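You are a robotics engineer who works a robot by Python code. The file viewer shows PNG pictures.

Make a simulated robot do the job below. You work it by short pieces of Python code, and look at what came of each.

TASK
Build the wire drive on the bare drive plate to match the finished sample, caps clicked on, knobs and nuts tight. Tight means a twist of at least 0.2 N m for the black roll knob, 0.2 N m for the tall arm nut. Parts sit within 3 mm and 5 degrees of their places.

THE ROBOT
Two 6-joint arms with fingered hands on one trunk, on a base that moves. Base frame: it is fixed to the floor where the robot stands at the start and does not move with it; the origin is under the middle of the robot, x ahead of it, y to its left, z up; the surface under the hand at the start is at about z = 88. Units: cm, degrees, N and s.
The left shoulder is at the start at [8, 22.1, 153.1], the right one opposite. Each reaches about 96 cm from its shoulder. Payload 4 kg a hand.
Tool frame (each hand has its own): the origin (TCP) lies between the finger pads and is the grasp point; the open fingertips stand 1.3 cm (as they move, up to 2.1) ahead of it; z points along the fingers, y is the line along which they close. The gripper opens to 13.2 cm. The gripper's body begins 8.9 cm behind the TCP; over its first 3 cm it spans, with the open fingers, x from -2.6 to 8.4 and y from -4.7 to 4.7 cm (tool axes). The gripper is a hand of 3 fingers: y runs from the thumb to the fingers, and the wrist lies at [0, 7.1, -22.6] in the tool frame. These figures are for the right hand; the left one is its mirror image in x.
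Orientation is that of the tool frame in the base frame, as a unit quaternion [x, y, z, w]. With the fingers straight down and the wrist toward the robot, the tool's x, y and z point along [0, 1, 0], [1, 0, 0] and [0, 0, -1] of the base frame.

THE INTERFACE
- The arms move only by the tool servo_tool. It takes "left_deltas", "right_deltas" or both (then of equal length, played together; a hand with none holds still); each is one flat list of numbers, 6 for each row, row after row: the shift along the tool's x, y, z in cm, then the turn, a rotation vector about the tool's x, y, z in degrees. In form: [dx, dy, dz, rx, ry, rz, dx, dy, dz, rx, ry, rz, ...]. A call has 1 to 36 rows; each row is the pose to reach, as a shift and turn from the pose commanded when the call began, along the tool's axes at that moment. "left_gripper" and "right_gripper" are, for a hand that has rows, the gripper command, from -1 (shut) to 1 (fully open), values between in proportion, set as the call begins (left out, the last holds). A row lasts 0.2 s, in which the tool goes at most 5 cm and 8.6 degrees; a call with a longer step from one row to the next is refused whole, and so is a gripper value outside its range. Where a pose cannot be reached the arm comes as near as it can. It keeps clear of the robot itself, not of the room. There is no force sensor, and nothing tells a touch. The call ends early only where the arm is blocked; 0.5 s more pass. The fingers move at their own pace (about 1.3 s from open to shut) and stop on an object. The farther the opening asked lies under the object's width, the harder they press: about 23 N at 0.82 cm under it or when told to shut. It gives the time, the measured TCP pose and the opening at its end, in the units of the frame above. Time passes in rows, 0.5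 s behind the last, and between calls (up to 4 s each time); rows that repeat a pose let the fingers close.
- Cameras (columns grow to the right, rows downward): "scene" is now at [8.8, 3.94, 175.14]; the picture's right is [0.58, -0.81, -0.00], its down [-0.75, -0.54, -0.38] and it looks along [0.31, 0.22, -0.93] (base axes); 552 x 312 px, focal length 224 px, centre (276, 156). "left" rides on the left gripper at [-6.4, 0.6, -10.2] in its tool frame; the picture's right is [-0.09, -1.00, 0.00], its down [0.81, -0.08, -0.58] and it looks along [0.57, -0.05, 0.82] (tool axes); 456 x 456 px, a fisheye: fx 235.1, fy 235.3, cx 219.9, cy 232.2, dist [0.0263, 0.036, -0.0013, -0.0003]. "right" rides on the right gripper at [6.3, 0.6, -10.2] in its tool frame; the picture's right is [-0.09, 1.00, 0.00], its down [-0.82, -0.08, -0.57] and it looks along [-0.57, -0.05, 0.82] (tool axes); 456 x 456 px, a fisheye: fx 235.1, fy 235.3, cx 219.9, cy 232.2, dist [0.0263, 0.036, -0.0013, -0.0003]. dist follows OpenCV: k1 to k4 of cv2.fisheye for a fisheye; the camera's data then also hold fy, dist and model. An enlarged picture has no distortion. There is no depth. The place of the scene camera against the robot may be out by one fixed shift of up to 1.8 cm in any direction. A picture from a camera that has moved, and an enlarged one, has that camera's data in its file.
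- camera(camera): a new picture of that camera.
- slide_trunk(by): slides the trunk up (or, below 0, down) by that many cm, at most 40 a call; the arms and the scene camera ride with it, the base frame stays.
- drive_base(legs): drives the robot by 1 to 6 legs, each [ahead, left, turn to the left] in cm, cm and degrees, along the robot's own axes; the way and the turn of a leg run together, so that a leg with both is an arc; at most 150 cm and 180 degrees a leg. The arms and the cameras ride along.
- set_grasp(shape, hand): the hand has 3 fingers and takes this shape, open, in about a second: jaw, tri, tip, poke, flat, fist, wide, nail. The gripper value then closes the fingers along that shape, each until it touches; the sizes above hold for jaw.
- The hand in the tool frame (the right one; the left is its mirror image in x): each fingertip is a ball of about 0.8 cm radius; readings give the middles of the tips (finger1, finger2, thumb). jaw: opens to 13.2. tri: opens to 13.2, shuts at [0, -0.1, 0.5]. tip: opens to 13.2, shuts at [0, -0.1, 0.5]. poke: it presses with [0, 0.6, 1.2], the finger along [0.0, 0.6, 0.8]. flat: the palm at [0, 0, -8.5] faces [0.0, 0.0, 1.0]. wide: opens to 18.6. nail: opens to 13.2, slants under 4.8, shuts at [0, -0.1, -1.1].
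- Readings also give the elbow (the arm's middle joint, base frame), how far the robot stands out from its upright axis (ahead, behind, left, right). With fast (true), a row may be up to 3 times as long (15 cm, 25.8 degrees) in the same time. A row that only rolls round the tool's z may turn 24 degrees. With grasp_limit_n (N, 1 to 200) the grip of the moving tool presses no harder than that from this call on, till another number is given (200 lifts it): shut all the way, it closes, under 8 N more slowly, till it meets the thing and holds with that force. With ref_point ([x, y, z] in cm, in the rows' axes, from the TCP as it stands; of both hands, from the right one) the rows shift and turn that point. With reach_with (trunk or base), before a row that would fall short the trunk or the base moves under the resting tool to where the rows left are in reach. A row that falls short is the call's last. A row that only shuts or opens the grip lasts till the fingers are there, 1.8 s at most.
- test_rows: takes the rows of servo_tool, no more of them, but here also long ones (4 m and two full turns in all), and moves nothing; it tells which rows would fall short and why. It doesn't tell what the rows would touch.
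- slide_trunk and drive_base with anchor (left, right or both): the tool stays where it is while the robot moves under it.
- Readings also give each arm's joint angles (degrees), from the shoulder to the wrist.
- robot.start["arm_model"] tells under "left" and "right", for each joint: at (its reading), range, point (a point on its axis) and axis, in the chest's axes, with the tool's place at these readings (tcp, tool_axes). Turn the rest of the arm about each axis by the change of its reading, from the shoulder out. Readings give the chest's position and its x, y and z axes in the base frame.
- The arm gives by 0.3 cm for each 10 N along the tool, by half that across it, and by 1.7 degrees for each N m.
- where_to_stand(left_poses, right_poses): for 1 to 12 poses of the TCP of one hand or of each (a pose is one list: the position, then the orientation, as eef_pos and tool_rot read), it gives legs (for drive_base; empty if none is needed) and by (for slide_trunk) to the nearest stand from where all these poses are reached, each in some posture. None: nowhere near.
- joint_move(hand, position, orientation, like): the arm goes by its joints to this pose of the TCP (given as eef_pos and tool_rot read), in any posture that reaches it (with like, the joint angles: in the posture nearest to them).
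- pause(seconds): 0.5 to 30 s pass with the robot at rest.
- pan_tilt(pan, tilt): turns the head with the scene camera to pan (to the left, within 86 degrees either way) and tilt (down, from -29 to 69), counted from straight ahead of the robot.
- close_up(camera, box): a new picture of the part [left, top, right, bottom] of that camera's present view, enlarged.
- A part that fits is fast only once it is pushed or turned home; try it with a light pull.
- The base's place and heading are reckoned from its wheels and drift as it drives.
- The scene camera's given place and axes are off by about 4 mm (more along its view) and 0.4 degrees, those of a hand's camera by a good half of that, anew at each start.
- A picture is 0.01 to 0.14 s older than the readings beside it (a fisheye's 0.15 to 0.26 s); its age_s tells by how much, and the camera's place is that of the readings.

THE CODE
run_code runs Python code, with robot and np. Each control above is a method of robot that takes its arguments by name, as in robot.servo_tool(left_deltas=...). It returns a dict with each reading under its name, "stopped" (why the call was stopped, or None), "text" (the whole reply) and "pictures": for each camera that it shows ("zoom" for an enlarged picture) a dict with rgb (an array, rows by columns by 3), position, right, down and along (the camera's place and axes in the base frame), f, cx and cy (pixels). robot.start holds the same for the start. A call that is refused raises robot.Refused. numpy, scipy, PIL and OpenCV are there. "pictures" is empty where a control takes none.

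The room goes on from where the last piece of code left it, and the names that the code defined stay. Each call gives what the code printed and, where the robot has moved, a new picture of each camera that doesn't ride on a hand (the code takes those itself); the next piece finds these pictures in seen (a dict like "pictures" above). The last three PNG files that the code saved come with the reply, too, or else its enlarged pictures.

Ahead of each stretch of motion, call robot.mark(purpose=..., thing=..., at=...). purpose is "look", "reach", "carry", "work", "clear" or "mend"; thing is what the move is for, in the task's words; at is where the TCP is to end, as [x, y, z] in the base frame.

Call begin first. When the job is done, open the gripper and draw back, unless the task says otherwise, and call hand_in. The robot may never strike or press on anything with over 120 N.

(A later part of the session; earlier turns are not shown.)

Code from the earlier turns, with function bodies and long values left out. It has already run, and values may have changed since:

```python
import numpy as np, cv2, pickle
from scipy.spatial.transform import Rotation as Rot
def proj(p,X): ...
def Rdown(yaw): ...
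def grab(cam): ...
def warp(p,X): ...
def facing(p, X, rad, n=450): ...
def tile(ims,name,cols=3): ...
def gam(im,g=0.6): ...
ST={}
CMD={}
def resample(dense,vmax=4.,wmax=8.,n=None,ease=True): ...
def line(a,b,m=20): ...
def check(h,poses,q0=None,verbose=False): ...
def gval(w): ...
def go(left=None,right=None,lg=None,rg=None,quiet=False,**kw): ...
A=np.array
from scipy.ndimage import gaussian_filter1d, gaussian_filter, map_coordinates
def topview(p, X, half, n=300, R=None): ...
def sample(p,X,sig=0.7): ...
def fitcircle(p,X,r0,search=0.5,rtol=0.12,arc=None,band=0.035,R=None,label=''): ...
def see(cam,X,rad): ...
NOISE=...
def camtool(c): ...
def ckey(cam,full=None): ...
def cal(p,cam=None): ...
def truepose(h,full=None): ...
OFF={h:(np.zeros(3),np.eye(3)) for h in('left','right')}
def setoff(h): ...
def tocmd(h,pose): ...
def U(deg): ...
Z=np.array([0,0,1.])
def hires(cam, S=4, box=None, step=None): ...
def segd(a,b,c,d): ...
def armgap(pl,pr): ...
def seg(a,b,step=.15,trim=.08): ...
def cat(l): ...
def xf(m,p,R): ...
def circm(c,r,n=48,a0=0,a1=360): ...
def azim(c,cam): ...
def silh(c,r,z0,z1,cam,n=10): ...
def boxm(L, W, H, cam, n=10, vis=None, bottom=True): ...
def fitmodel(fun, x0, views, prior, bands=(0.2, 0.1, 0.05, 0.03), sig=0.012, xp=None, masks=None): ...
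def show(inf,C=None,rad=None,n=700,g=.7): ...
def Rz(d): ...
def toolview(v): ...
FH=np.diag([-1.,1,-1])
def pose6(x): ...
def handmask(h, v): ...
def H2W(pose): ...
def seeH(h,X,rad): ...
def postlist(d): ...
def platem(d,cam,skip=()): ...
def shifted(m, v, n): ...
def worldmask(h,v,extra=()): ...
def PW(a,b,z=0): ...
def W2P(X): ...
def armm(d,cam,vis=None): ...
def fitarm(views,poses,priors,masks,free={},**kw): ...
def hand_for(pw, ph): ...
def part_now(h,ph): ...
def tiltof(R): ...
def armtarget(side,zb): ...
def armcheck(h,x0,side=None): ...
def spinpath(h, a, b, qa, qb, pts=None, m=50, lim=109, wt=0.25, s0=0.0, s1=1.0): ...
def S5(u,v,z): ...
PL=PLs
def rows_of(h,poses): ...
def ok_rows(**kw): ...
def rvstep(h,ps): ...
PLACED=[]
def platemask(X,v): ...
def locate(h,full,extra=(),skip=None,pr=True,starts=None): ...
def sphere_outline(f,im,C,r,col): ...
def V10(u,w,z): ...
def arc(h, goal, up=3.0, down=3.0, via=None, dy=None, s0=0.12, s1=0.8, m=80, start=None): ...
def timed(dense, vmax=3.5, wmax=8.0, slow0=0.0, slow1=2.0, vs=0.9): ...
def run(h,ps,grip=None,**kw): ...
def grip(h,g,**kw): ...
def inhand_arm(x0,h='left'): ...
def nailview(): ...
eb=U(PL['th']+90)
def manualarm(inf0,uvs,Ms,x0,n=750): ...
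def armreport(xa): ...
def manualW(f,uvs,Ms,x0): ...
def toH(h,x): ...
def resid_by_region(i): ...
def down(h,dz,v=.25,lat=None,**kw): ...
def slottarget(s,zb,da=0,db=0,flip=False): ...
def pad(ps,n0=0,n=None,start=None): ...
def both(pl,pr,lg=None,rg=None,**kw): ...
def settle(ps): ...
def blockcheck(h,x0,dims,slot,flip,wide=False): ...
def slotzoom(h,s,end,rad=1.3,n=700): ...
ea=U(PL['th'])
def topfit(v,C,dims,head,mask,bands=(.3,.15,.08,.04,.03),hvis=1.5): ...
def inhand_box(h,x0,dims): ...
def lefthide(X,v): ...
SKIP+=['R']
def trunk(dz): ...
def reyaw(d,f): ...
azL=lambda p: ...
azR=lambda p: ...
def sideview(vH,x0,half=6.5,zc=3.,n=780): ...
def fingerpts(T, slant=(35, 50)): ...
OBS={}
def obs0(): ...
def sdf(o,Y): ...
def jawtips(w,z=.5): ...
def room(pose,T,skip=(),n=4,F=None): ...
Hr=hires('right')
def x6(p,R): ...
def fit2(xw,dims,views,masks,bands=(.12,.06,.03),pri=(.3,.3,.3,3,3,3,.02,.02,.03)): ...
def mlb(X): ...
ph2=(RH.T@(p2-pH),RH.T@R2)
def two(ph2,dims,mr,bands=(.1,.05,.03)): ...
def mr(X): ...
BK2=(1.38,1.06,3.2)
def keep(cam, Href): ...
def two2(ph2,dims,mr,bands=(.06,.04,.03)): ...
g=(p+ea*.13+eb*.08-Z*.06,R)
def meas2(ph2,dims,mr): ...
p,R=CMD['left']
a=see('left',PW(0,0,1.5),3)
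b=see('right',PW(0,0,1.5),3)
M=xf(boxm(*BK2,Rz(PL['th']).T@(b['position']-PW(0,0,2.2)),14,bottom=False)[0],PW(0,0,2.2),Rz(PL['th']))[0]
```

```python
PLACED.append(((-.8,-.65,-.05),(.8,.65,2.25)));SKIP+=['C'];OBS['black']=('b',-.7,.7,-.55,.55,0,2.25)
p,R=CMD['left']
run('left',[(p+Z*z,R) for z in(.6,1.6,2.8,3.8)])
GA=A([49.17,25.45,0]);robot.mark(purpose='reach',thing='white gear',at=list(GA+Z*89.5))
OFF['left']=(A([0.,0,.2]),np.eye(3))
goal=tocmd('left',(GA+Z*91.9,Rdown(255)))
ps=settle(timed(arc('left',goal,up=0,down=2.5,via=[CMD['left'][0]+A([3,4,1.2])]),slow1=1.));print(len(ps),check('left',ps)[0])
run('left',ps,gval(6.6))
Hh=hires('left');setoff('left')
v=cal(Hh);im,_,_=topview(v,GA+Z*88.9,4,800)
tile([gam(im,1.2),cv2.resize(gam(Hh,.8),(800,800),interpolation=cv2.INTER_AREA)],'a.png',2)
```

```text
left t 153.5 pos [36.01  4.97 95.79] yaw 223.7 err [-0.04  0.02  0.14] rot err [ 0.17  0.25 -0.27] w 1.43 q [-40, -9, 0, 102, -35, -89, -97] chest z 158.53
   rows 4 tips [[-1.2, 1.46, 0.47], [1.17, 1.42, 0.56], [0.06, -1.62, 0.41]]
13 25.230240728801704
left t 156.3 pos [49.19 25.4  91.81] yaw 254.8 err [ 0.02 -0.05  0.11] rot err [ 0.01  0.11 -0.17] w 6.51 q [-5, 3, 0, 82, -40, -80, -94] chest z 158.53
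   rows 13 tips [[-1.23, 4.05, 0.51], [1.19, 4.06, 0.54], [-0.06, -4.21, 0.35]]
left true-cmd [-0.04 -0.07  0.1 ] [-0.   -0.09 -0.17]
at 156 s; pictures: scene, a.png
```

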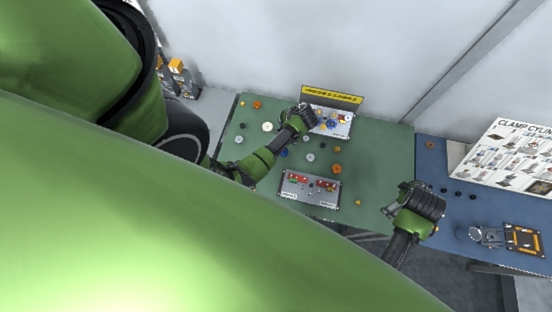

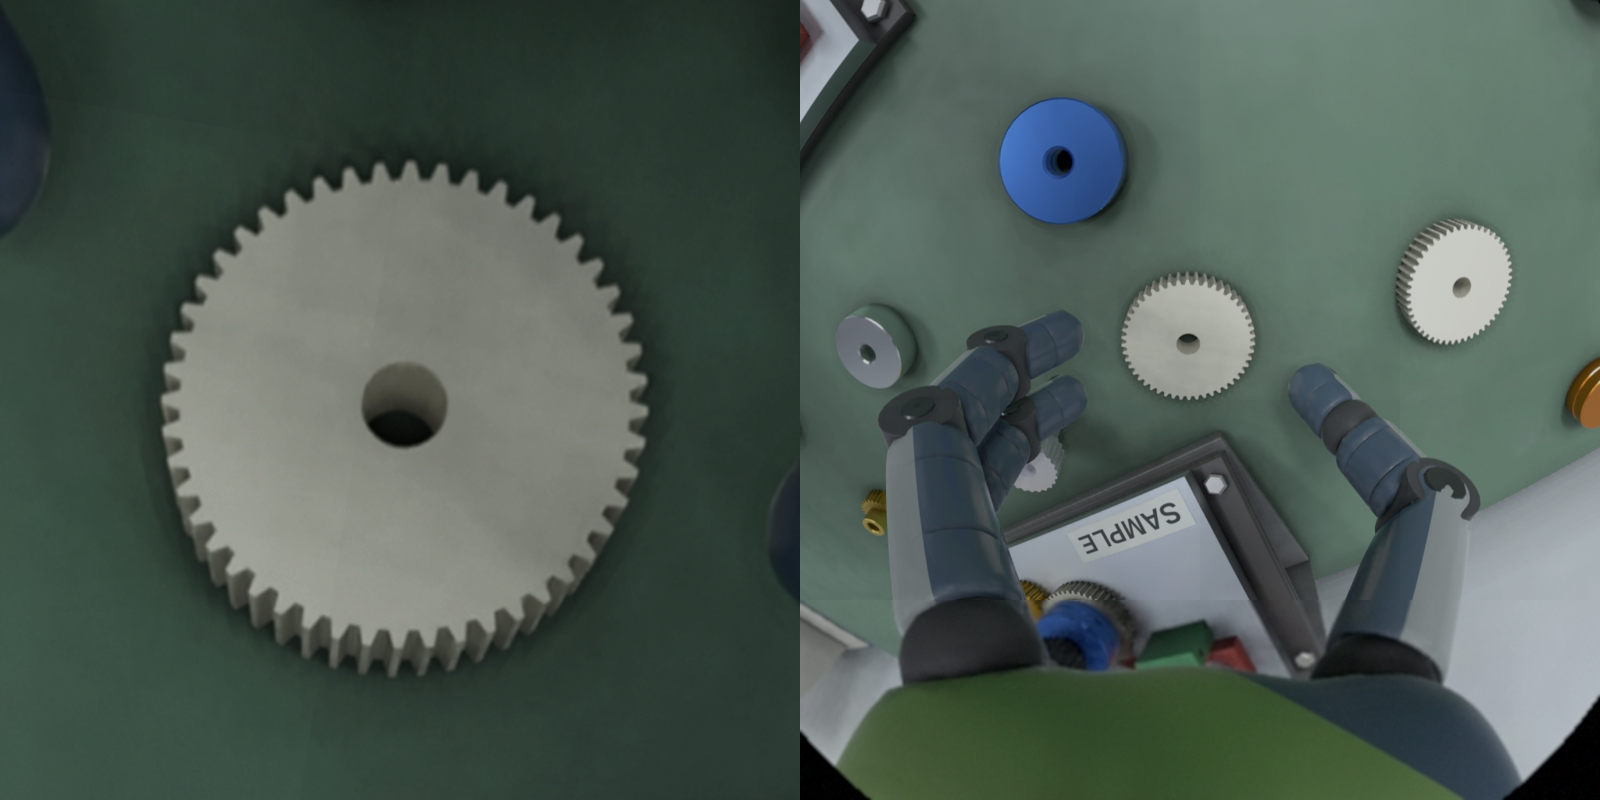

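```python
src='''
def gearfit(v,C,R=None,N=48,r0=2.36,arcs=None,mask=None,draw=True):
    # radial profile of the top face's toothed rim -> tooth phase (heading of a tooth, mod 360/N) and strength
    ex,ey=(np.array([1.,0,0]),np.array([0,1.,0])) if R is None else (R[:,0],R[:,1])
    th=np.radians(np.arange(0,360,.25));rr=np.linspace(r0-.05,r0+.05,5)
    X=C+rr[:,None,None]*(np.cos(th)[None,:,None]*ex+np.sin(th)[None,:,None]*ey)
    I,ok=sample(v,X);I=I.mean((0,2));w=ok.all(0)*1.
    if mask is not None: w*=mask(X[2])
    I=I-gaussian_filter1d(I,4*360/N*.7,mode='wrap')
    z=gaussian_filter1d(I*w*np.cos(N*th),40,mode='wrap')+1j*gaussian_filter1d(I*w*np.sin(N*th),40,mode='wrap')
    sp=np.abs(np.fft.rfft(I*w));n=int(sp[15:70].argmax()+15)
    zz=z.sum();return (np.degrees(np.angle(zz))/N)%(360/N),n,np.round(np.degrees(np.angle(z[::120]/zz))/N,2),np.round(np.abs(z[::120]),1)
'''
open('lib25.py','w').write(src);exec(src)
v=see('left',GA+Z*88.9,3.2)
f=fitcircle(v,GA+Z*88.9,.43,.3,.1);print(f['C'],f['r'],f['q'])
for r0 in(2.3,2.35,2.4): print(gearfit(v,f['C'],r0=r0))
th=np.radians(np.arange(0,360,.5));rr=np.linspace(2.1,2.6,60)
I=warp(v,f['C']+rr[:,None,None]*np.stack([np.cos(th),np.sin(th),0*th],-1)[None])
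I=cv2.resize(I,None,fx=2,fy=3);tile([I],'a.png',1)
p,R=H2W(truepose('left'));print('in H',(f['C']-p)@R)
```

```text
[49.12 25.4  88.9 ] 0.4259860360291458 1.0
(np.float64(6.050711690435139), 48, array([-0.01,  0.2 ,  0.31,  0.3 ,  0.2 ,  0.02, -0.07, -0.15, -0.23, -0.24, -0.31, -0.1 ]), array([24.6, 24.5, 19.9, 15.1, 15.2, 14.7, 15. , 13.3, 14.7, 15.3, 19.9, 23.7]))
(np.float64(6.053444737655245), 48, array([-0.02,  0.16,  0.35,  0.42,  0.26,  0.04, -0.09, -0.2 , -0.29, -0.35, -0.27, -0.09]), array([27.9, 28.9, 25.3, 17.7, 17.8, 18.8, 18.8, 15.7, 16.6, 19.7, 24.8, 27.4]))
(np.float64(6.056068904843102), 48, array([-0.04,  0.12,  0.33,  0.51,  0.38,  0.12, -0.15, -0.35, -0.37, -0.38, -0.2 , -0.08]), array([20.1, 21.6, 20.5, 14.6, 13.3, 15.9, 15.6, 12.1, 12.2, 16.8, 19.2, 20.3]))
in H [ 0.02 -0.02 -2.9 ]
at 156 s; pictures: a.png
```

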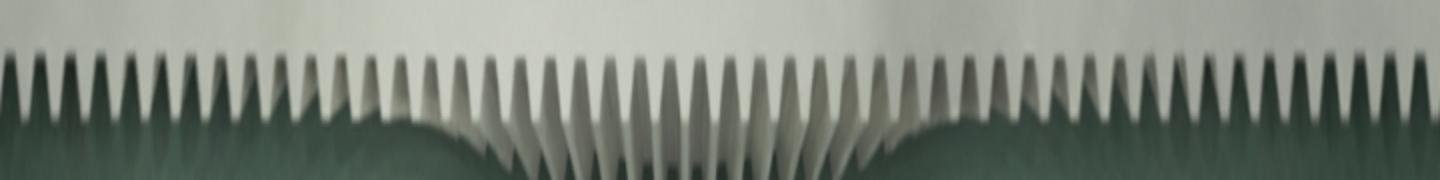

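```python
GA=f['C']*[1,1,0]
g=tocmd('left',(GA+Z*(87.9+1.58)-U(255)*.05,Rdown(255)))
ps=settle(timed(line(CMD['left'],g),vs=.6,slow1=3));run('left',ps,gval(5.6))
grab('left');setoff('left')
v=see('left',GA+Z*88.6,4.6)
f=fitcircle(v,GA+Z*88.9,.43,.3,.1);p,R=H2W(truepose('left'));print(f['C'],f['r'],'in H',(f['C']-p)@R)
tile([gam(facing(v,GA+Z*88.6,4.6,1000),.9)],'a.png',1)
```

```text
left t 157.6 pos [49.03 25.5  89.38] yaw 254.8 err [-0.14 -0.02 -0.  ] rot err [ 0.01  0.03 -0.34] w 5.62 q [-5, 4, 0, 77, -41, -76, -92] chest z 158.52
   rows 6 tips [[-1.18, 3.58, 0.52], [1.23, 3.62, 0.47], [-0.01, -3.66, 0.41]]
left true-cmd [0.04 0.02 0.1 ] [-0.04 -0.24 -0.3 ]
[49.21 25.59 88.9 ] 0.4253054271558133 in H [ 0.02 -0.05 -0.58]
at 158 s; pictures: scene, a.png
```

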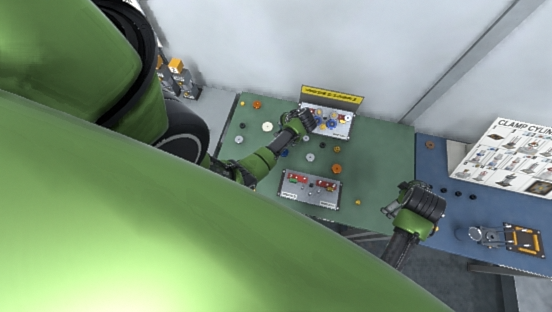

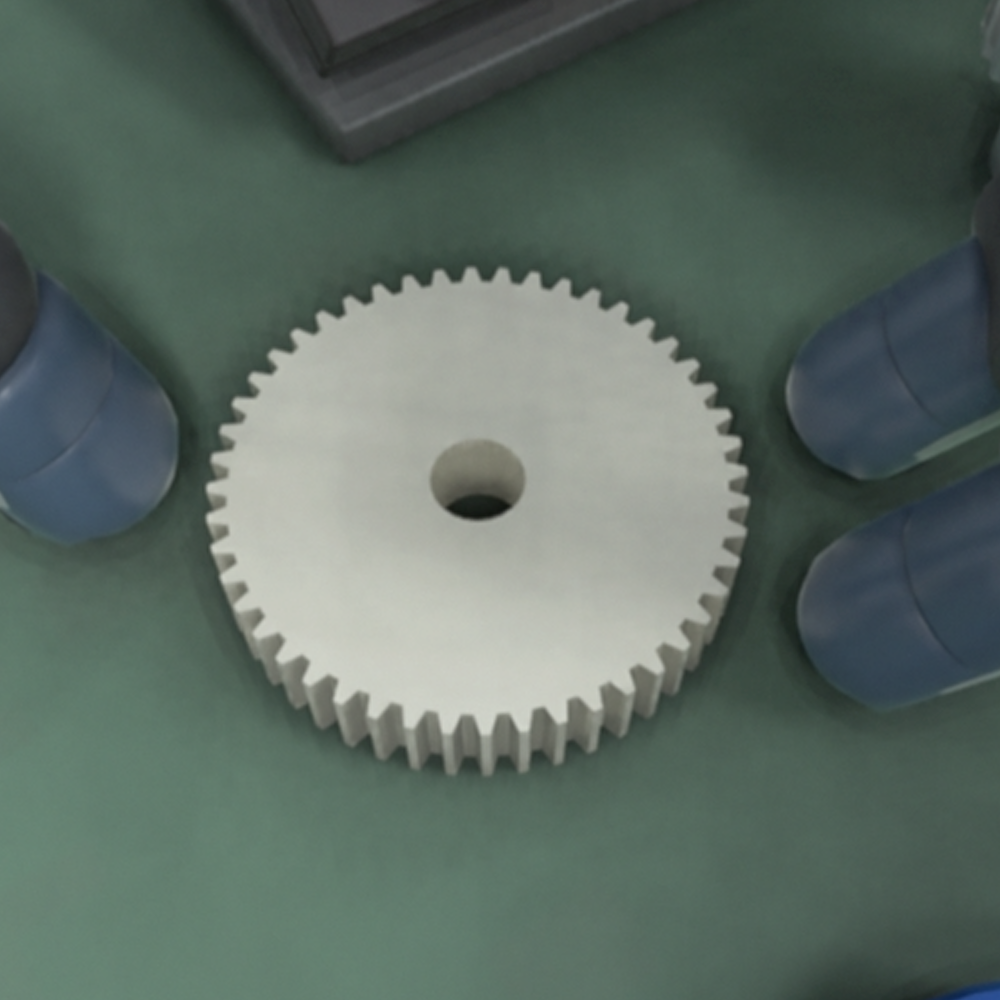

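```python
def boreH(h,C,r=.426,rad=1.2):
    # bore of known radius, seen in frame H: centre from its direction at the given height
    v=seeH(h,C,rad);f=fitcircle(v,A(C,float),r,.35,.1);d=f['C']-v['position'];return f,v
f0,v0=boreH('left',(.02,-.05,-.58));print(f0['C'],f0['r'])
p,R=CMD['left'];g=(p-Z*.2,R);run('left',[(p-Z*.12,R),g,g])
grab('left');f1,v1=boreH('left',(.02,-.05,-.38));print(f1['C'],f1['r'])
v=seeH('left',(0,0,-.8),4.6);tile([gam(facing(v,A([0,0,-.8]),4.6,1000),.9)],'a.png',1)
```

```text
[ 0.03 -0.05 -0.58] 0.43087098121789
left t 158.2 pos [49.04 25.47 89.34] yaw 254.8 err [-0.13 -0.05  0.16] rot err [-0.1   0.04 -0.34] w 5.59 q [-5, 4, 0, 77, -40, -76, -92] chest z 158.43
   rows 3 tips [[-1.18, 3.58, 0.52], [1.23, 3.62, 0.47], [-0.01, -3.66, 0.41]]
[ 0.07  0.03 -0.38] 0.4297573591352057
at 158 s; pictures: scene, a.png
```

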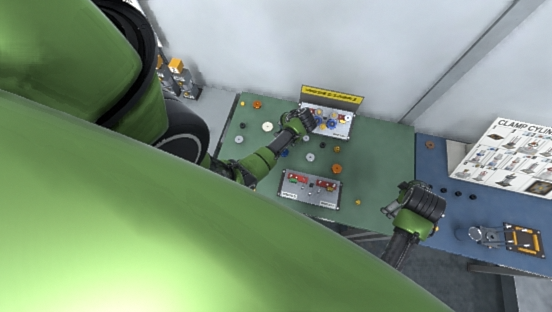

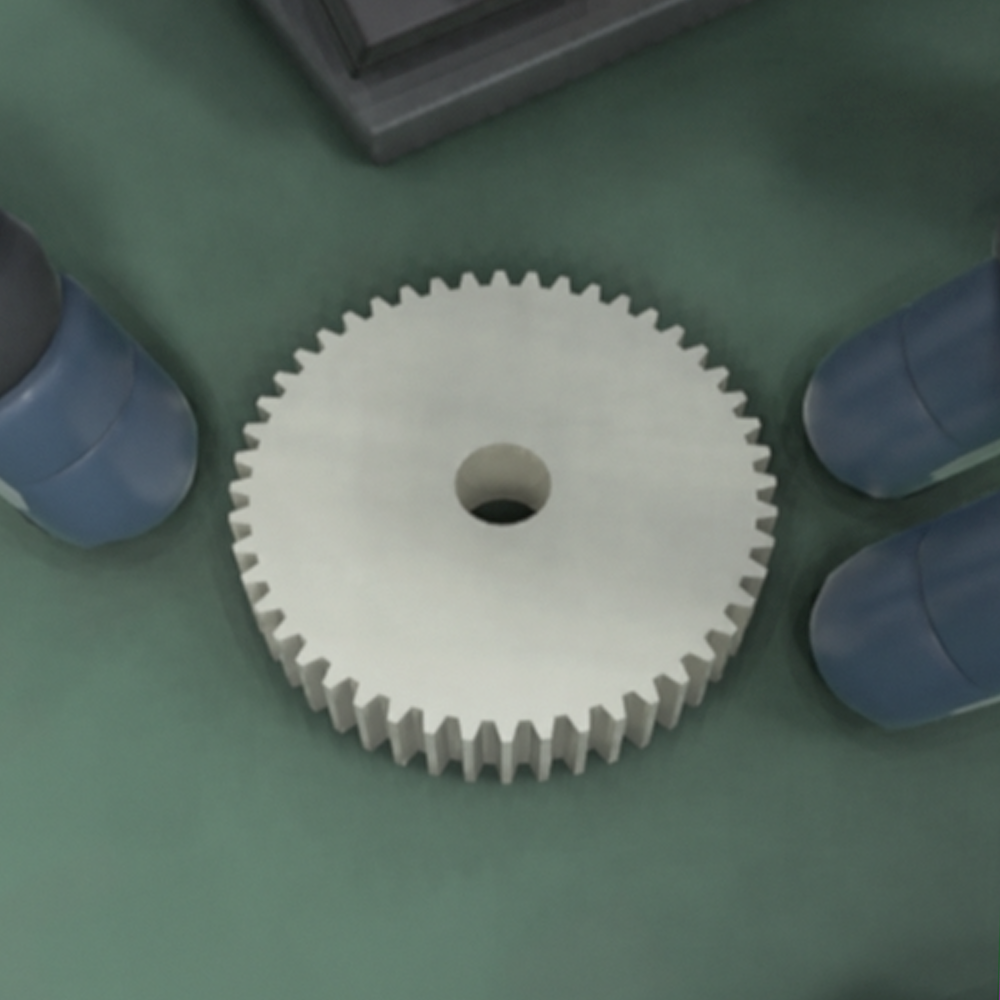

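```python
p,R=CMD['left'];g=(p-Z*.15,R);run('left',[g,g])
grab('left');f2,v2=boreH('left',(.05,0,-.25));print(f2['C'],f2['r'])
```

```text
left t 159.0 pos [49.02 25.49 89.44] yaw 254.8 err [-0.15 -0.03  0.41] rot err [-0.34 -0.04 -0.34] w 5.56 q [-5, 4, 0, 77, -40, -76, -92] chest z 158.43
   rows 2 tips [[-1.18, 3.58, 0.52], [1.19, 3.54, 0.47], [-0.01, -3.66, 0.41]]
[ 0.14 -0.02 -0.25] 0.4255437203343871
at 159 s; pictures: scene, 946_zoom.png
```

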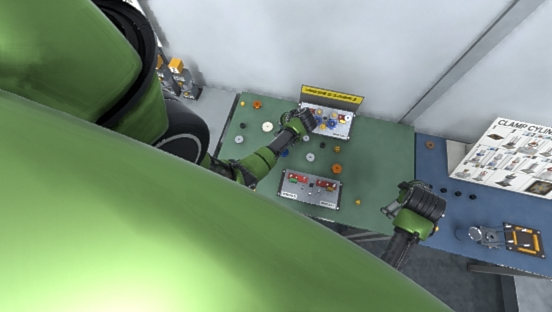

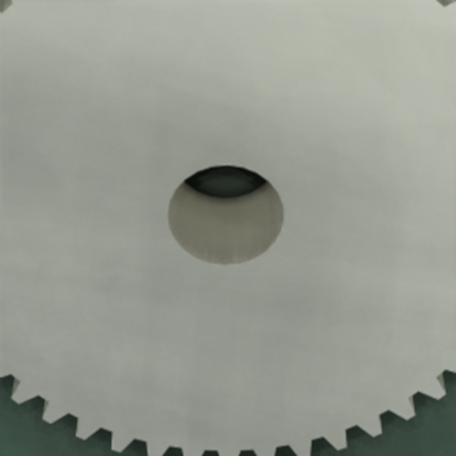

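```python
p,R=CMD['left'];g=(p+Z*.19,R)
run('left',[g])
grip('left',-1,grasp_limit_n=7)
grab('left');f2,v2=boreH('left',(.05,0,-.42));print(f2['C'],f2['r'])
v=seeH('left',(0,0,-.8),4.6);tile([gam(facing(v,A([0,0,-.8]),4.6,1000),.9)],'a.png',1)
```

```text
left t 159.8 pos [49.05 25.52 89.49] yaw 255.3 err [-0.12  0.    0.27] rot err [0.14 0.13 0.13] w 5.52 q [-5, 4, 0, 77, -41, -77, -91] chest z 158.42
   rows 1 tips [[-1.18, 3.58, 0.52], [1.22, 3.62, 0.5], [0.0, -3.7, 0.54]]
left t 160.7 pos [49.2  25.49 89.5 ] yaw 255.4 err [ 0.03 -0.03  0.28] rot err [ 0.35 -0.02  0.24] w 3.97 q [-5, 4, 0, 77, -41, -77, -91] chest z 158.43
   tips [[-1.2, 2.89, 0.63], [1.11, 2.84, 0.44], [-0.06, -3.02, 0.49]]
[ 0.12  0.04 -0.42] 0.4297927241880243
at 161 s; pictures: scene, a.png
```

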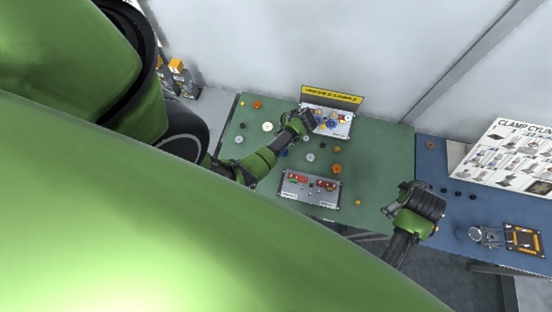

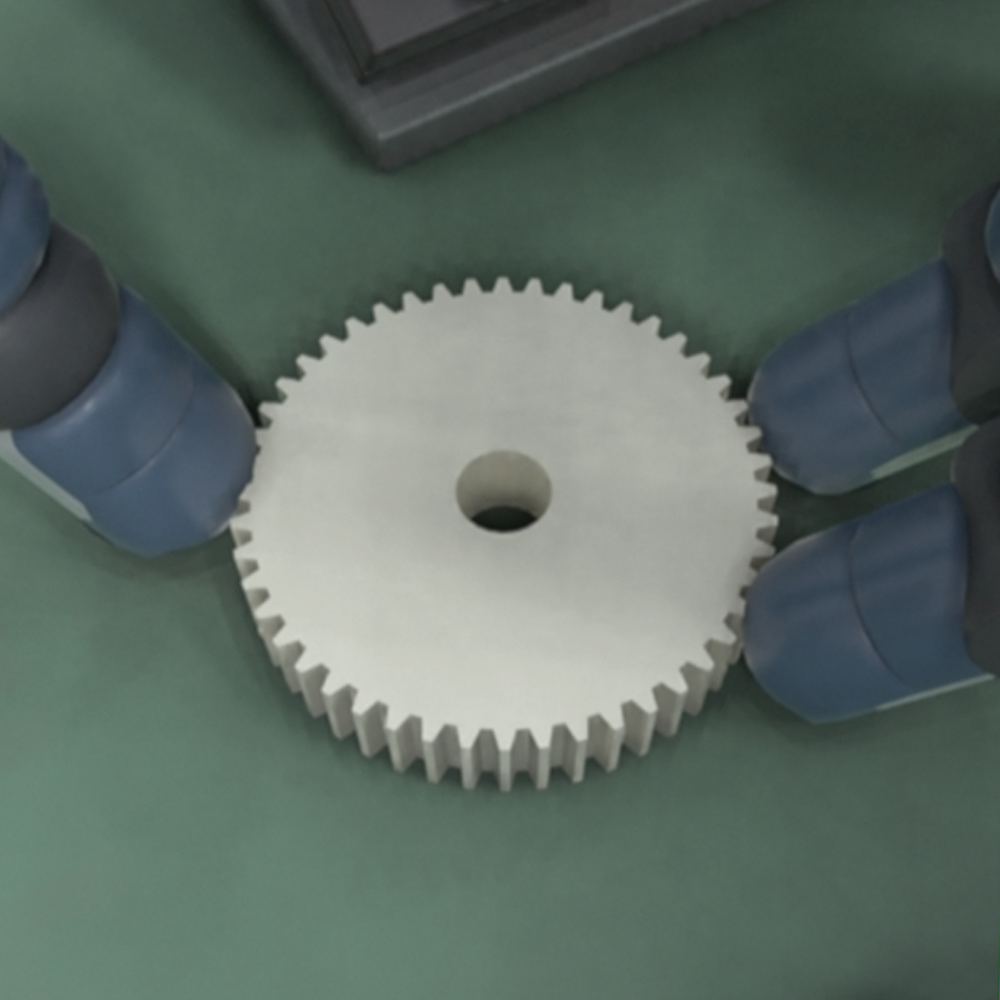

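```python
src='''
def discfit(h,x0,ro,ri,Hh,prior=(.3,.3,.3,4,4,0,.02),bands=(.15,.08,.04,.03),rad=None,outer=True):
    # x: centre of the top face in H, two tilts, outer radius, bore radius; the bore's lower edge gives the tilt
    v=seeH(h,A(x0[:3],float)-Z*Hh/2,rad or ro+.8);hm=handmask(h,v);c=v['position']
    az=azim(A(x0[:3],float),c)
    def fun(x,k):
        l=[circm((0,0,0),x[6],36)]
        if outer: l+=[circm((0,0,0),x[5],72),circm((0,0,-Hh),x[5],24,az-55,az+55)]
        return xf(cat(l),*pose6(np.r_[x[:3],0,x[3:5]]))
    x,sd,inf=fitmodel(fun,np.r_[x0[:5],ro,ri],[v],prior,bands=bands,masks=[hm]);return x,sd,inf[0]
def gearm(N,rr,rt,ph,Hh=1.,az=None,wr=.29,wt=.13):
    # flanks and tips of the teeth on the top face; wr, wt: half widths at root and tip, in pitches
    l=[];P=360/N
    for i in range(N):
        a=ph+i*P
        for s in(-1,1): l.append(seg(rr*U(a+s*wr*P),rt*U(a+s*wt*P),2,.06))
        l.append((rt*U(a)[None],U(a+90)[None]));l.append((rr*U(a+P/2)[None],U(a+P/2+90)[None]))
    return cat(l)
def gearpose(v,x0,N=48,rr=2.25,rt=2.44,ri=.428,mask=None,prior=(.2,.2,.2,1.5,3,3,0,0,.01),bands=(.05,.03)):
    fun=lambda x,k:xf(cat([gearm(N,x[6],x[7],0),circm((0,0,0),x[8],48)]),*pose6(x[:6]))
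    x,sd,inf=fitmodel(fun,np.r_[x0[:6],rr,rt,ri],[v],prior,bands=bands,masks=[mask]);return x,sd,inf[0]
'''
open('lib26.py','w').write(src);exec(src)
def gearH(h,C,N=48,rad=3.1,r0=2.35,ri=.428,**kw):
    v=seeH(h,C,rad);f=fitcircle(v,A(C,float),ri,.35,.08);hm=handmask(h,v);ph=gearfit(v,f['C'],N=N,r0=r0,mask=hm)[0]
    x,sd,i=gearpose(v,np.r_[f['C'],ph,0,0],N=N,ri=ri,mask=hm,**kw);print(x,sd);return x,i
x0,i0=gearH('left',(.1,.04,-.42),prior=(.2,.2,0,1.5,3,3,.05,.05,.02))
robot.mark(purpose='carry',thing='white gear',at=list(PW(-3.3,-2.02,2.5)))
p,R=CMD['left'];run('left',[(p+Z*z,R) for z in(.3,.8,1.5,2.1,2.4,2.4)])
grab('left');x1,i1=gearH('left',(.1,.04,-.42),rr=x0[6],rt=x0[7],ri=x0[8])
tile([show(i0,g=1),show(i1,g=1)],'a.png',2)
```

```text
[ 0.13  0.05 -0.42  5.72  0.34  0.08  2.26  2.44  0.43] [0.   0.   0.   0.08 0.23 0.22 0.01 0.01 0.  ]
left t 162.5 pos [49.05 25.45 91.57] yaw 255.2 err [-0.12 -0.07 -0.05] rot err [0.14 0.13 0.01] w 3.98 q [-5, 3, 0, 82, -40, -80, -94] chest z 158.49
   rows 6 tips [[-1.18, 2.88, 0.43], [1.11, 2.84, 0.44], [0.03, -2.79, 0.45]]
[ 0.12  0.14 -0.39  6.25 -0.71  0.45  2.26  2.44  0.43] [0.01 0.   0.02 0.08 0.25 0.23 0.   0.   0.  ]
at 162 s; pictures: scene, a.png
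```

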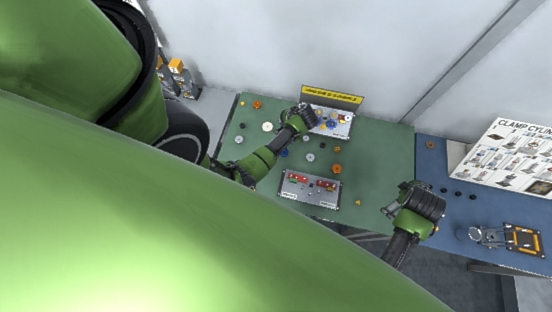

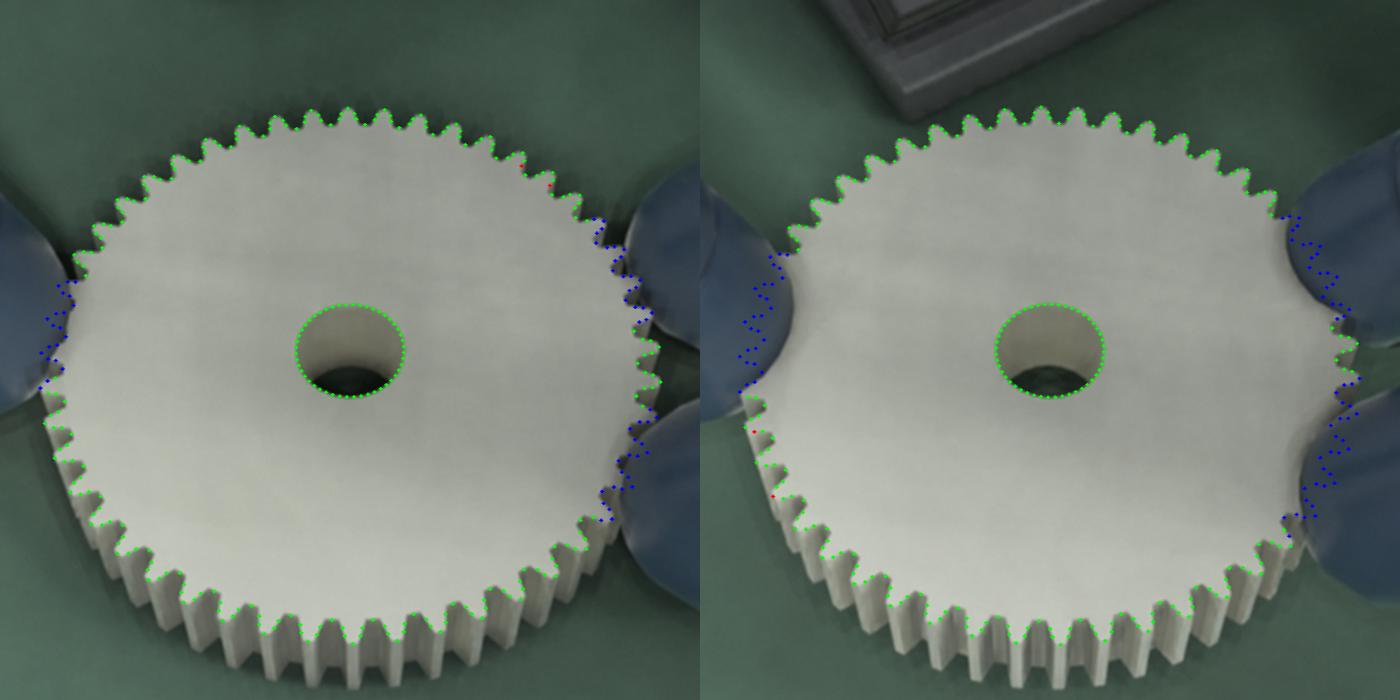

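```python
def upright(ph,yaw,X):
    # hand pose that holds the part (pose ph in H) upright with its top centre at X
    R0=Rdown(yaw)@FH;zw=R0@ph[1][:,2];ax=np.cross(zw,Z);Rc=Rot.from_rotvec(ax/max(np.linalg.norm(ax),1e-9)*np.arcsin(np.linalg.norm(ax))).as_matrix();RH=Rc@R0
    return np.asarray(X,float)-RH@ph[0],RH@FH
phG=pose6(x1[:6])
for yw in(166,169,172,175,178):
    print(yw,[room(upright(phG,yw,PW(-3.3,-2.02,1+zb)),T_,n=2) for zb,T_ in((1.,ST['left_fingertips']),(1.1,jawtips(5.0)),(.6,ST['left_fingertips']))])
OFF['left']=(A([.08,0,.25]),np.eye(3))
goal=tocmd('left',upright(phG,172,PW(-3.3,-2.02,4.02+1+.45)))
c0=CMD['left'];d=arc('left',goal,up=1.5,down=1.0,via=[(45,21,96.6)])
ps=settle(timed(d,vmax=2.6,wmax=6.5,slow0=.5,slow1=1.,vs=.8));print(len(ps),check('left',ps)[0],armgap(ps[-1],CMD['right']),min(room(q,ST['left_fingertips'])[0] for q in ps))
print([np.round(W2P(p),1) for p,R in ps[::2]])
```

```text
166 [[(-0.21, 'black'), (0.19, 'armL')], [(-0.31, 'black'), (0.44, 'armL')], [(-0.36, 'black'), (-0.13, 'armL')]]
169 [[(-0.07, 'black'), (0.13, 'armL')], [(-0.13, 'black'), (0.36, 'armL')], [(-0.23, 'armL'), (-0.19, 'black')]]
172 [[(0.03, 'armL'), (0.07, 'black')], [(0.06, 'black'), (0.3, 'armL')], [(-0.3, 'armL'), (-0.01, 'black')]]
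175 [[(-0.11, 'armL'), (0.23, 'black')], [(0.14, 'armL'), (0.24, 'black')], [(-0.33, 'armL'), (0.17, 'black')]]
178 [[(-0.23, 'armL'), (0.39, 'black')], [(-0.02, 'armL'), (0.43, 'black')], [(-0.33, 'armL'), (0.35, 'black')]]
18 28.813656579314966 (np.float64(19.1), 8, 8) (1.42, 'rollL')
[array([-14.3,  20.1,   2.9]), array([-13.2,  17.8,   5. ]), array([-11.6,  14.5,   6.5]), array([-9.8, 11. ,  6.9]), array([-8. ,  7.5,  6.8]), array([-6.2,  4. ,  6.7]), array([-4.4,  0.5,  6.7]), array([-3.2, -1.9,  6.3]), array([-3.1, -2. ,  5.6])]
at 162 s; pictures: none, as the robot has not moved
```

```python
goal=tocmd('left',upright(phG,173,PW(-3.3,-2.02,4.02+1+.45)))
d=arc('left',goal,up=1.5,down=1.0,via=[(45,21,96.6)])
ps=settle(timed(d,vmax=2.6,wmax=6.5,slow0=.5,slow1=1.,vs=.8))
run('left',ps)
def discmask(h,ph,r,Hh):
    # hides what lies behind a held disc
    def f(X,v):
        pm,Mm=camtool(v['cam'])
        p,R=part_now(h,ph);Y=(X-p)@R;c=(v['position']-p)@R;ok=np.ones(len(X),bool)
        for z in np.linspace(0,-Hh,4):
            t=(z-c[2])/(Y[:,2]-c[2]);Q=c+(Y-c)*t[:,None];ok&=~((np.hypot(Q[:,0],Q[:,1])<r)&(t>0)&(t<1))
        return ok
    return f
Hh=hires('left');x1,i1=gearH('left',x1[:3],rr=x0[6],rt=x0[7],ri=x0[8]);phG=pose6(x1[:6])
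il=locate('left',Hh,mask=discmask('left',phG,2.6,1.));setoff('left')
p,R=part_now('left',phG);print('gear bottom',W2P(p-R[:,2])-A([-PL['rolla'],PL['rollb'],PL['rollh']]),'tilt',tiltof(R))
keep('right',Hr);vr=see('right',p-Z*1.2,3.3)
M=cat([xf(cat([gearm(48,x0[6],x0[7],0),circm((0,0,0),.428,24),circm((0,0,-1),2.44,72)]),p,R),circm(PW(-PL['rolla'],PL['rollb'],PL['rollh']),.29,16)])[0]
tile([show(il,g=.8),show(dict(v=vr,X=M,e=0*M[:,0],w=1+0*M[:,0]),rad=3.2,g=.9)],'a.png',2)
```

```text
left t 166.2 pos [32.62  6.9  95.3 ] yaw 173.1 err [-0.13 -0.09  0.09] rot err [-0.08  0.06  0.11] w 3.97 q [-39, -23, 0, 112, -24, -57, -140] chest z 158.48
   rows 18 tips [[-1.18, 2.82, 0.52], [1.14, 2.63, 0.55], [-0.1, -2.94, 0.37]]
[ 0.13  0.05 -0.38  6.37  1.01  0.73  2.26  2.44  0.43] [0.01 0.   0.02 0.08 0.26 0.23 0.   0.   0.  ]
left cam err [-0.01  0.21  0.25  0.06  0.06  0.  ] sd [0.02 0.02 0.01 0.05 0.07 0.02] n 244 205 inl 0.81
left true-cmd [-0.01  0.04  0.4 ] [-0.16  0.15  0.08]
gear bottom [-0.03 -0.02  0.61] tilt [-0.23  1.89]
at 166 s; pictures: scene, a.png
```

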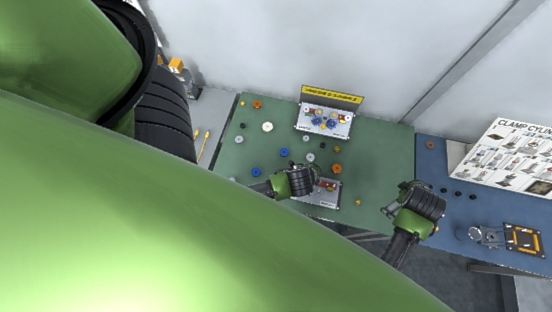

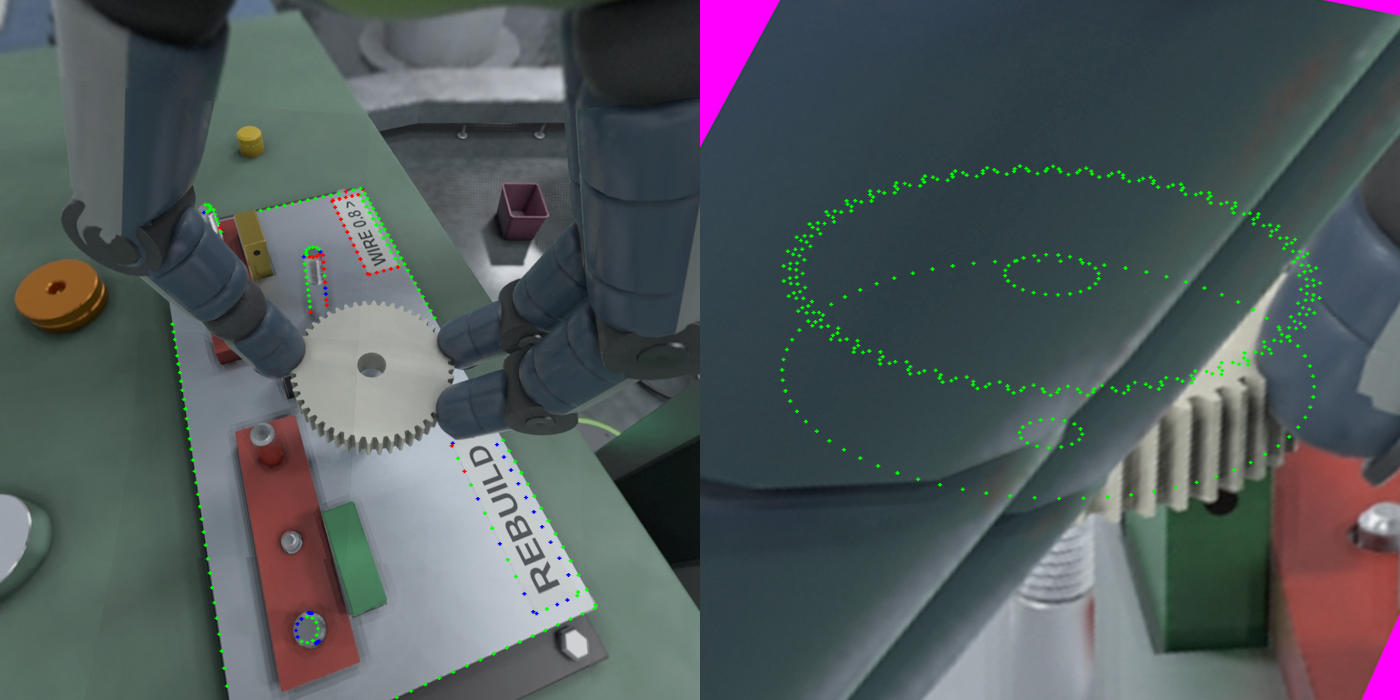

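```python
ST0=[np.r_[s*ea+Z*z,0,0,0] for s in(-.2,0,.2) for z in(-.15,.15)]
def locate2(h,full,extra=(),skip=None,mask=None,pr=True):
    k=ckey(h,full);NOISE.pop(k,None);v=cal(full);m=worldmask(h,v,extra) if h!='scene' else (lambda X:True)
    skip=SKIP if skip is None else skip
    R=Rz(PL['th']);o=PW(0,0,0);M=xf(platem(PL,R.T@(v['position']-o),skip),o,R)
    kp=m(M[0])&platemask(M[0],v)&(True if mask is None else mask(M[0],v));uv=proj(v,M[0]);kp&=(uv.min(1)>10)&(uv.max(1)<v['rgb'].shape[1]-10);M=(M[0][kp],M[1][kp]);res=[]
    for x0 in ST0:
        x,sd,inf=fitmodel(lambda x,kk:shifted(M,v,x),x0,[v],[.2]*3+[.15]*3,bands=(.15,.1,.06,.04,.03),xp=np.zeros(6))
        i=inf[0];res.append(((i['w']*(np.abs(i['e'])<.02)).sum(),x,sd,i))
    res.sort(key=lambda r:-r[0]);sc,x,sd,i=res[0];NOISE[k]=np.r_[x[:3],np.radians(x[3:])];ok=i['w']>0
    if pr: print(h,'cam err',np.round(x,3),'sd',np.round(sd[:3],3),'n',len(ok),ok.sum(),'inl %.2f'%(np.abs(i['e'][ok])<.02).mean(),'scores',[int(r[0]) for r in res])
    return i
il=locate2('left',Hh,mask=discmask('left',phG,2.6,1.));setoff('left')
p,R=part_now('left',phG);print('gear bottom',W2P(p-R[:,2])-A([-PL['rolla'],PL['rollb'],PL['rollh']]),'tilt',tiltof(R))
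M=cat([xf(cat([gearm(48,x0[6],x0[7],0),circm((0,0,0),.428,24),circm((0,0,-1),2.44,72)]),p,R),circm(PW(-PL['rolla'],PL['rollb'],PL['rollh']),.29,16)])[0]
tile([show(il,g=.8,n=900),show(dict(v=vr,X=M,e=0*M[:,0],w=1+0*M[:,0]),rad=3.2,g=.9)],'a.png',2)
```

```text
left cam err [-0.01  0.21  0.25  0.06  0.06  0.  ] sd [0.02 0.02 0.01] n 244 205 inl 0.81 scores [155, 155, 155, 155, 155, 100]
left true-cmd [-0.01  0.04  0.4 ] [-0.16  0.15  0.08]
gear bottom [-0.03 -0.02  0.61] tilt [-0.23  1.89]
at 166 s; pictures: a.png
```

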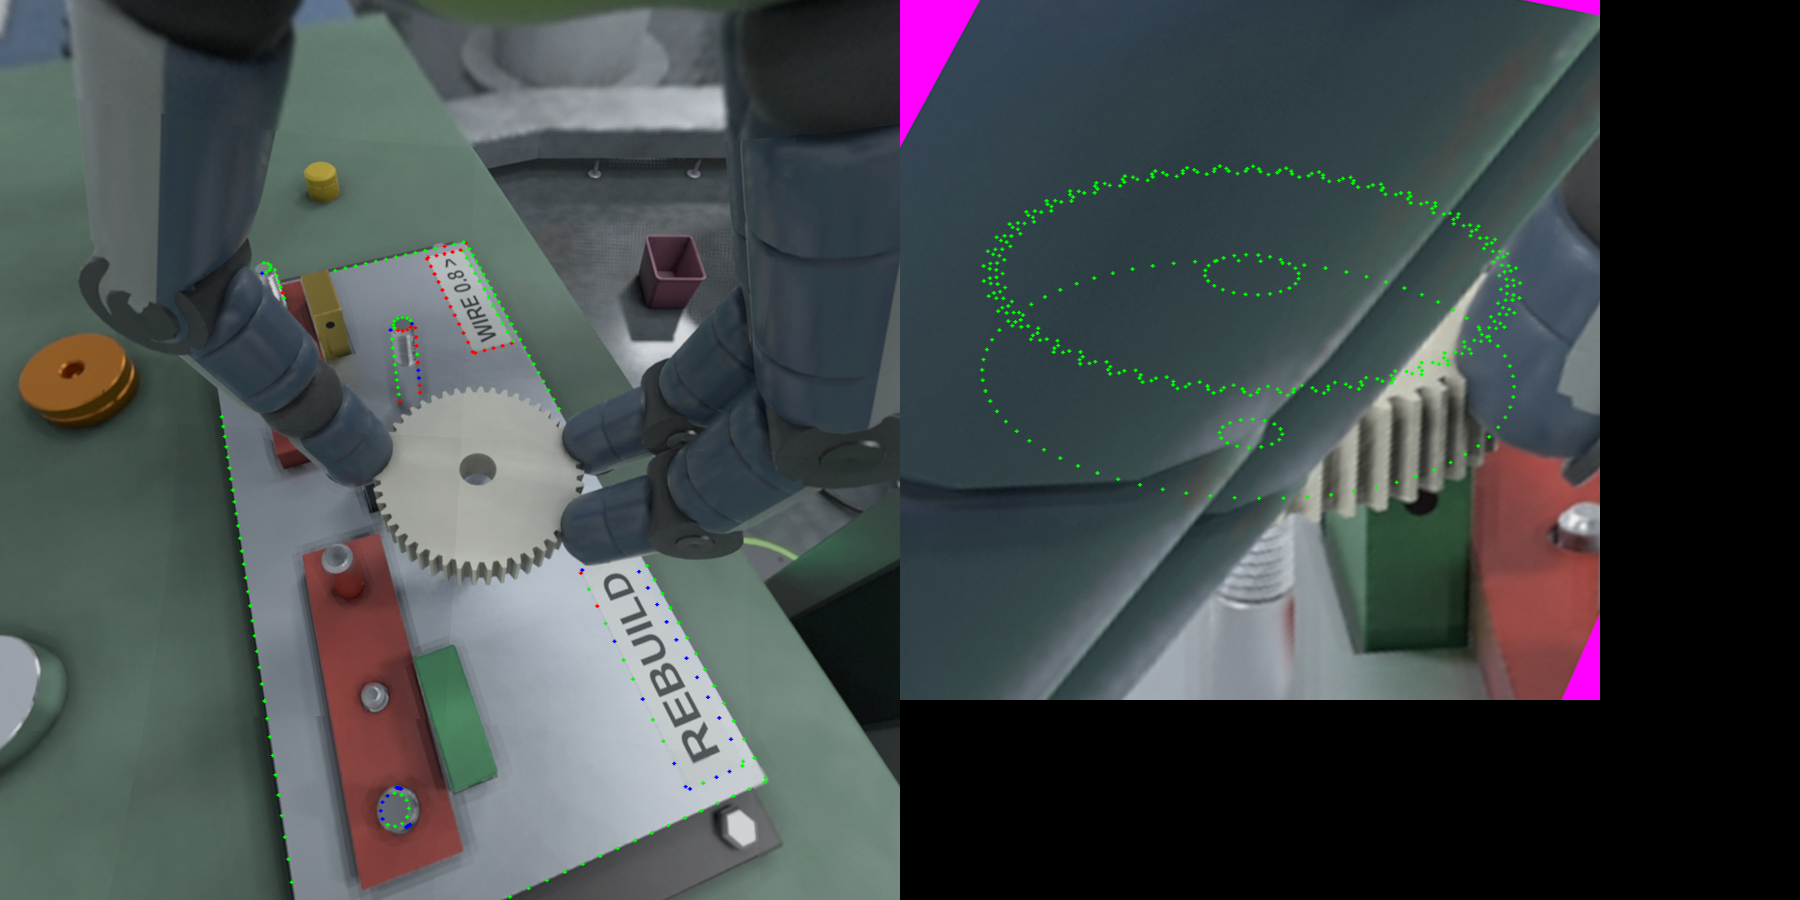

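```python
Hr=hires('right');ir=locate2('right',Hr,mask=lambda X,v:lefthide(X,v)&discmask('left',phG,2.6,1.)(X,v))
vr=see('right',p-Z*1.2,3.3);ims=[]
for s in(1.0,1.01,1.02):
    c=toolview(cal(Hh))['position'];q=(c+(phG[0]-c)*s,phG[1]);p,R=part_now('left',q)
    print(s,q[0],'gear bottom',W2P(p-R[:,2])-A([-PL['rolla'],PL['rollb'],PL['rollh']]))
    M=cat([xf(cat([gearm(48,x0[6]*s,x0[7]*s,0),circm((0,0,-1),2.44*s,144)]),p,R),silh(PW(-PL['rolla'],PL['rollb']),.395,91,93.4,vr['position'],12)])[0]
    ims.append(show(dict(v=vr,X=M,e=0*M[:,0],w=1+0*M[:,0]),C=PW(-1.5,-1,4.6),rad=1.6,g=.9,n=520))
tile(ims,'a.png',3)
```

```text
right cam err [ 0.17 -0.04 -0.16 -0.18 -0.05  0.07] sd [0.06 0.04 0.08] n 131 126 inl 0.90 scores [58, 58, 40, 37, 34, 33]
1.0 [ 0.13  0.05 -0.38] gear bottom [-0.03 -0.02  0.61]
1.01 [ 0.06  0.04 -0.49] gear bottom [ 0.03 -0.05  0.5 ]
1.02 [-0.    0.04 -0.6 ] gear bottom [ 0.09 -0.07  0.39]
at 166 s; pictures: a.png
```

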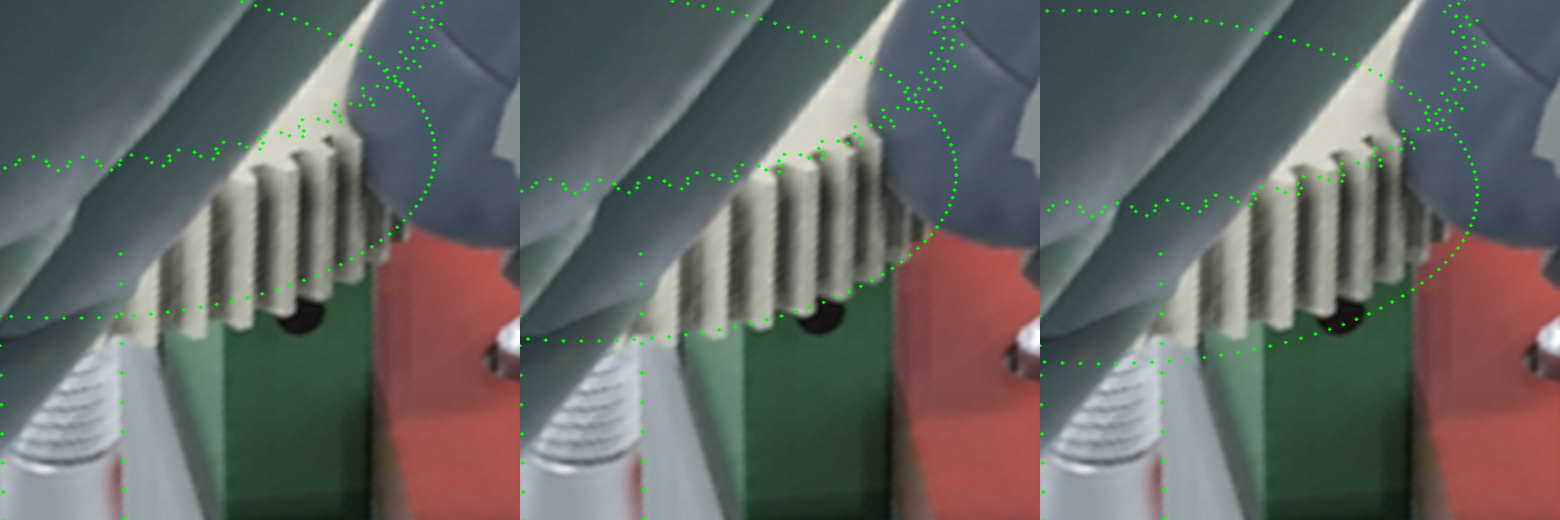

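```python
s=1.011;c=toolview(cal(Hh))['position'];phG=(c+(phG[0]-c)*s,phG[1]);GR=dict(rr=x0[6]*s,rt=x0[7]*s,ri=x0[8]*s);print(GR)
def post(n,z=0): a,b,r,h=postlist(PL)[n];return PW(a,b,h+z)
g1=tocmd('left',upright(phG,173,post('rollL',1+.25)));g2=(g1[0]-Z*.85,g1[1])
ps=resample(line(CMD['left'],g1),n=2)+[g1]+[(g1[0]-Z*d,g1[1]) for d in(.2,.42,.65,.82,.85,.85)]
run('left',ps)
Hh=hires('left');x1,i1=gearH('left',phG[0],**GR);ph1=pose6(x1[:6])
il=locate2('left',Hh,mask=discmask('left',ph1,2.6,1.));setoff('left')
p,R=part_now('left',ph1);print('gear bottom',W2P(p-R[:,2])-W2P(post('rollL')),'tilt',tiltof(R))
tile([show(i1,g=1)],'a.png',2)
```

```text
{'rr': np.float64(2.2857099846044964), 'rt': np.float64(2.4633777547882376), 'ri': np.float64(0.430116852368612)}
left t 168.0 pos [32.77  7.09 94.23] yaw 173.0 err [0.04 0.05 0.11] rot err [-0.03  0.06  0.11] w 3.97 q [-40, -24, 0, 110, -27, -54, -137] chest z 158.48
   rows 9 tips [[-1.18, 2.82, 0.52], [1.14, 2.63, 0.55], [-0.1, -2.94, 0.37]]
[ 0.05  0.04 -0.53  6.38  1.05  0.79  2.29  2.46  0.43] [0.01 0.   0.02 0.08 0.27 0.24 0.   0.   0.  ]
left cam err [ 0.02  0.1  -0.02  0.02  0.1   0.02] sd [0.02 0.01 0.01] n 250 213 inl 0.84 scores [167, 167, 167, 167, 167, 97]
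left true-cmd [0.04 0.07 0.31] [-0.13  0.1   0.14]
gear bottom [-0.01  0.06 -0.72] tilt [-0.02 -0.01]
at 168 s; pictures: scene, a.png
```

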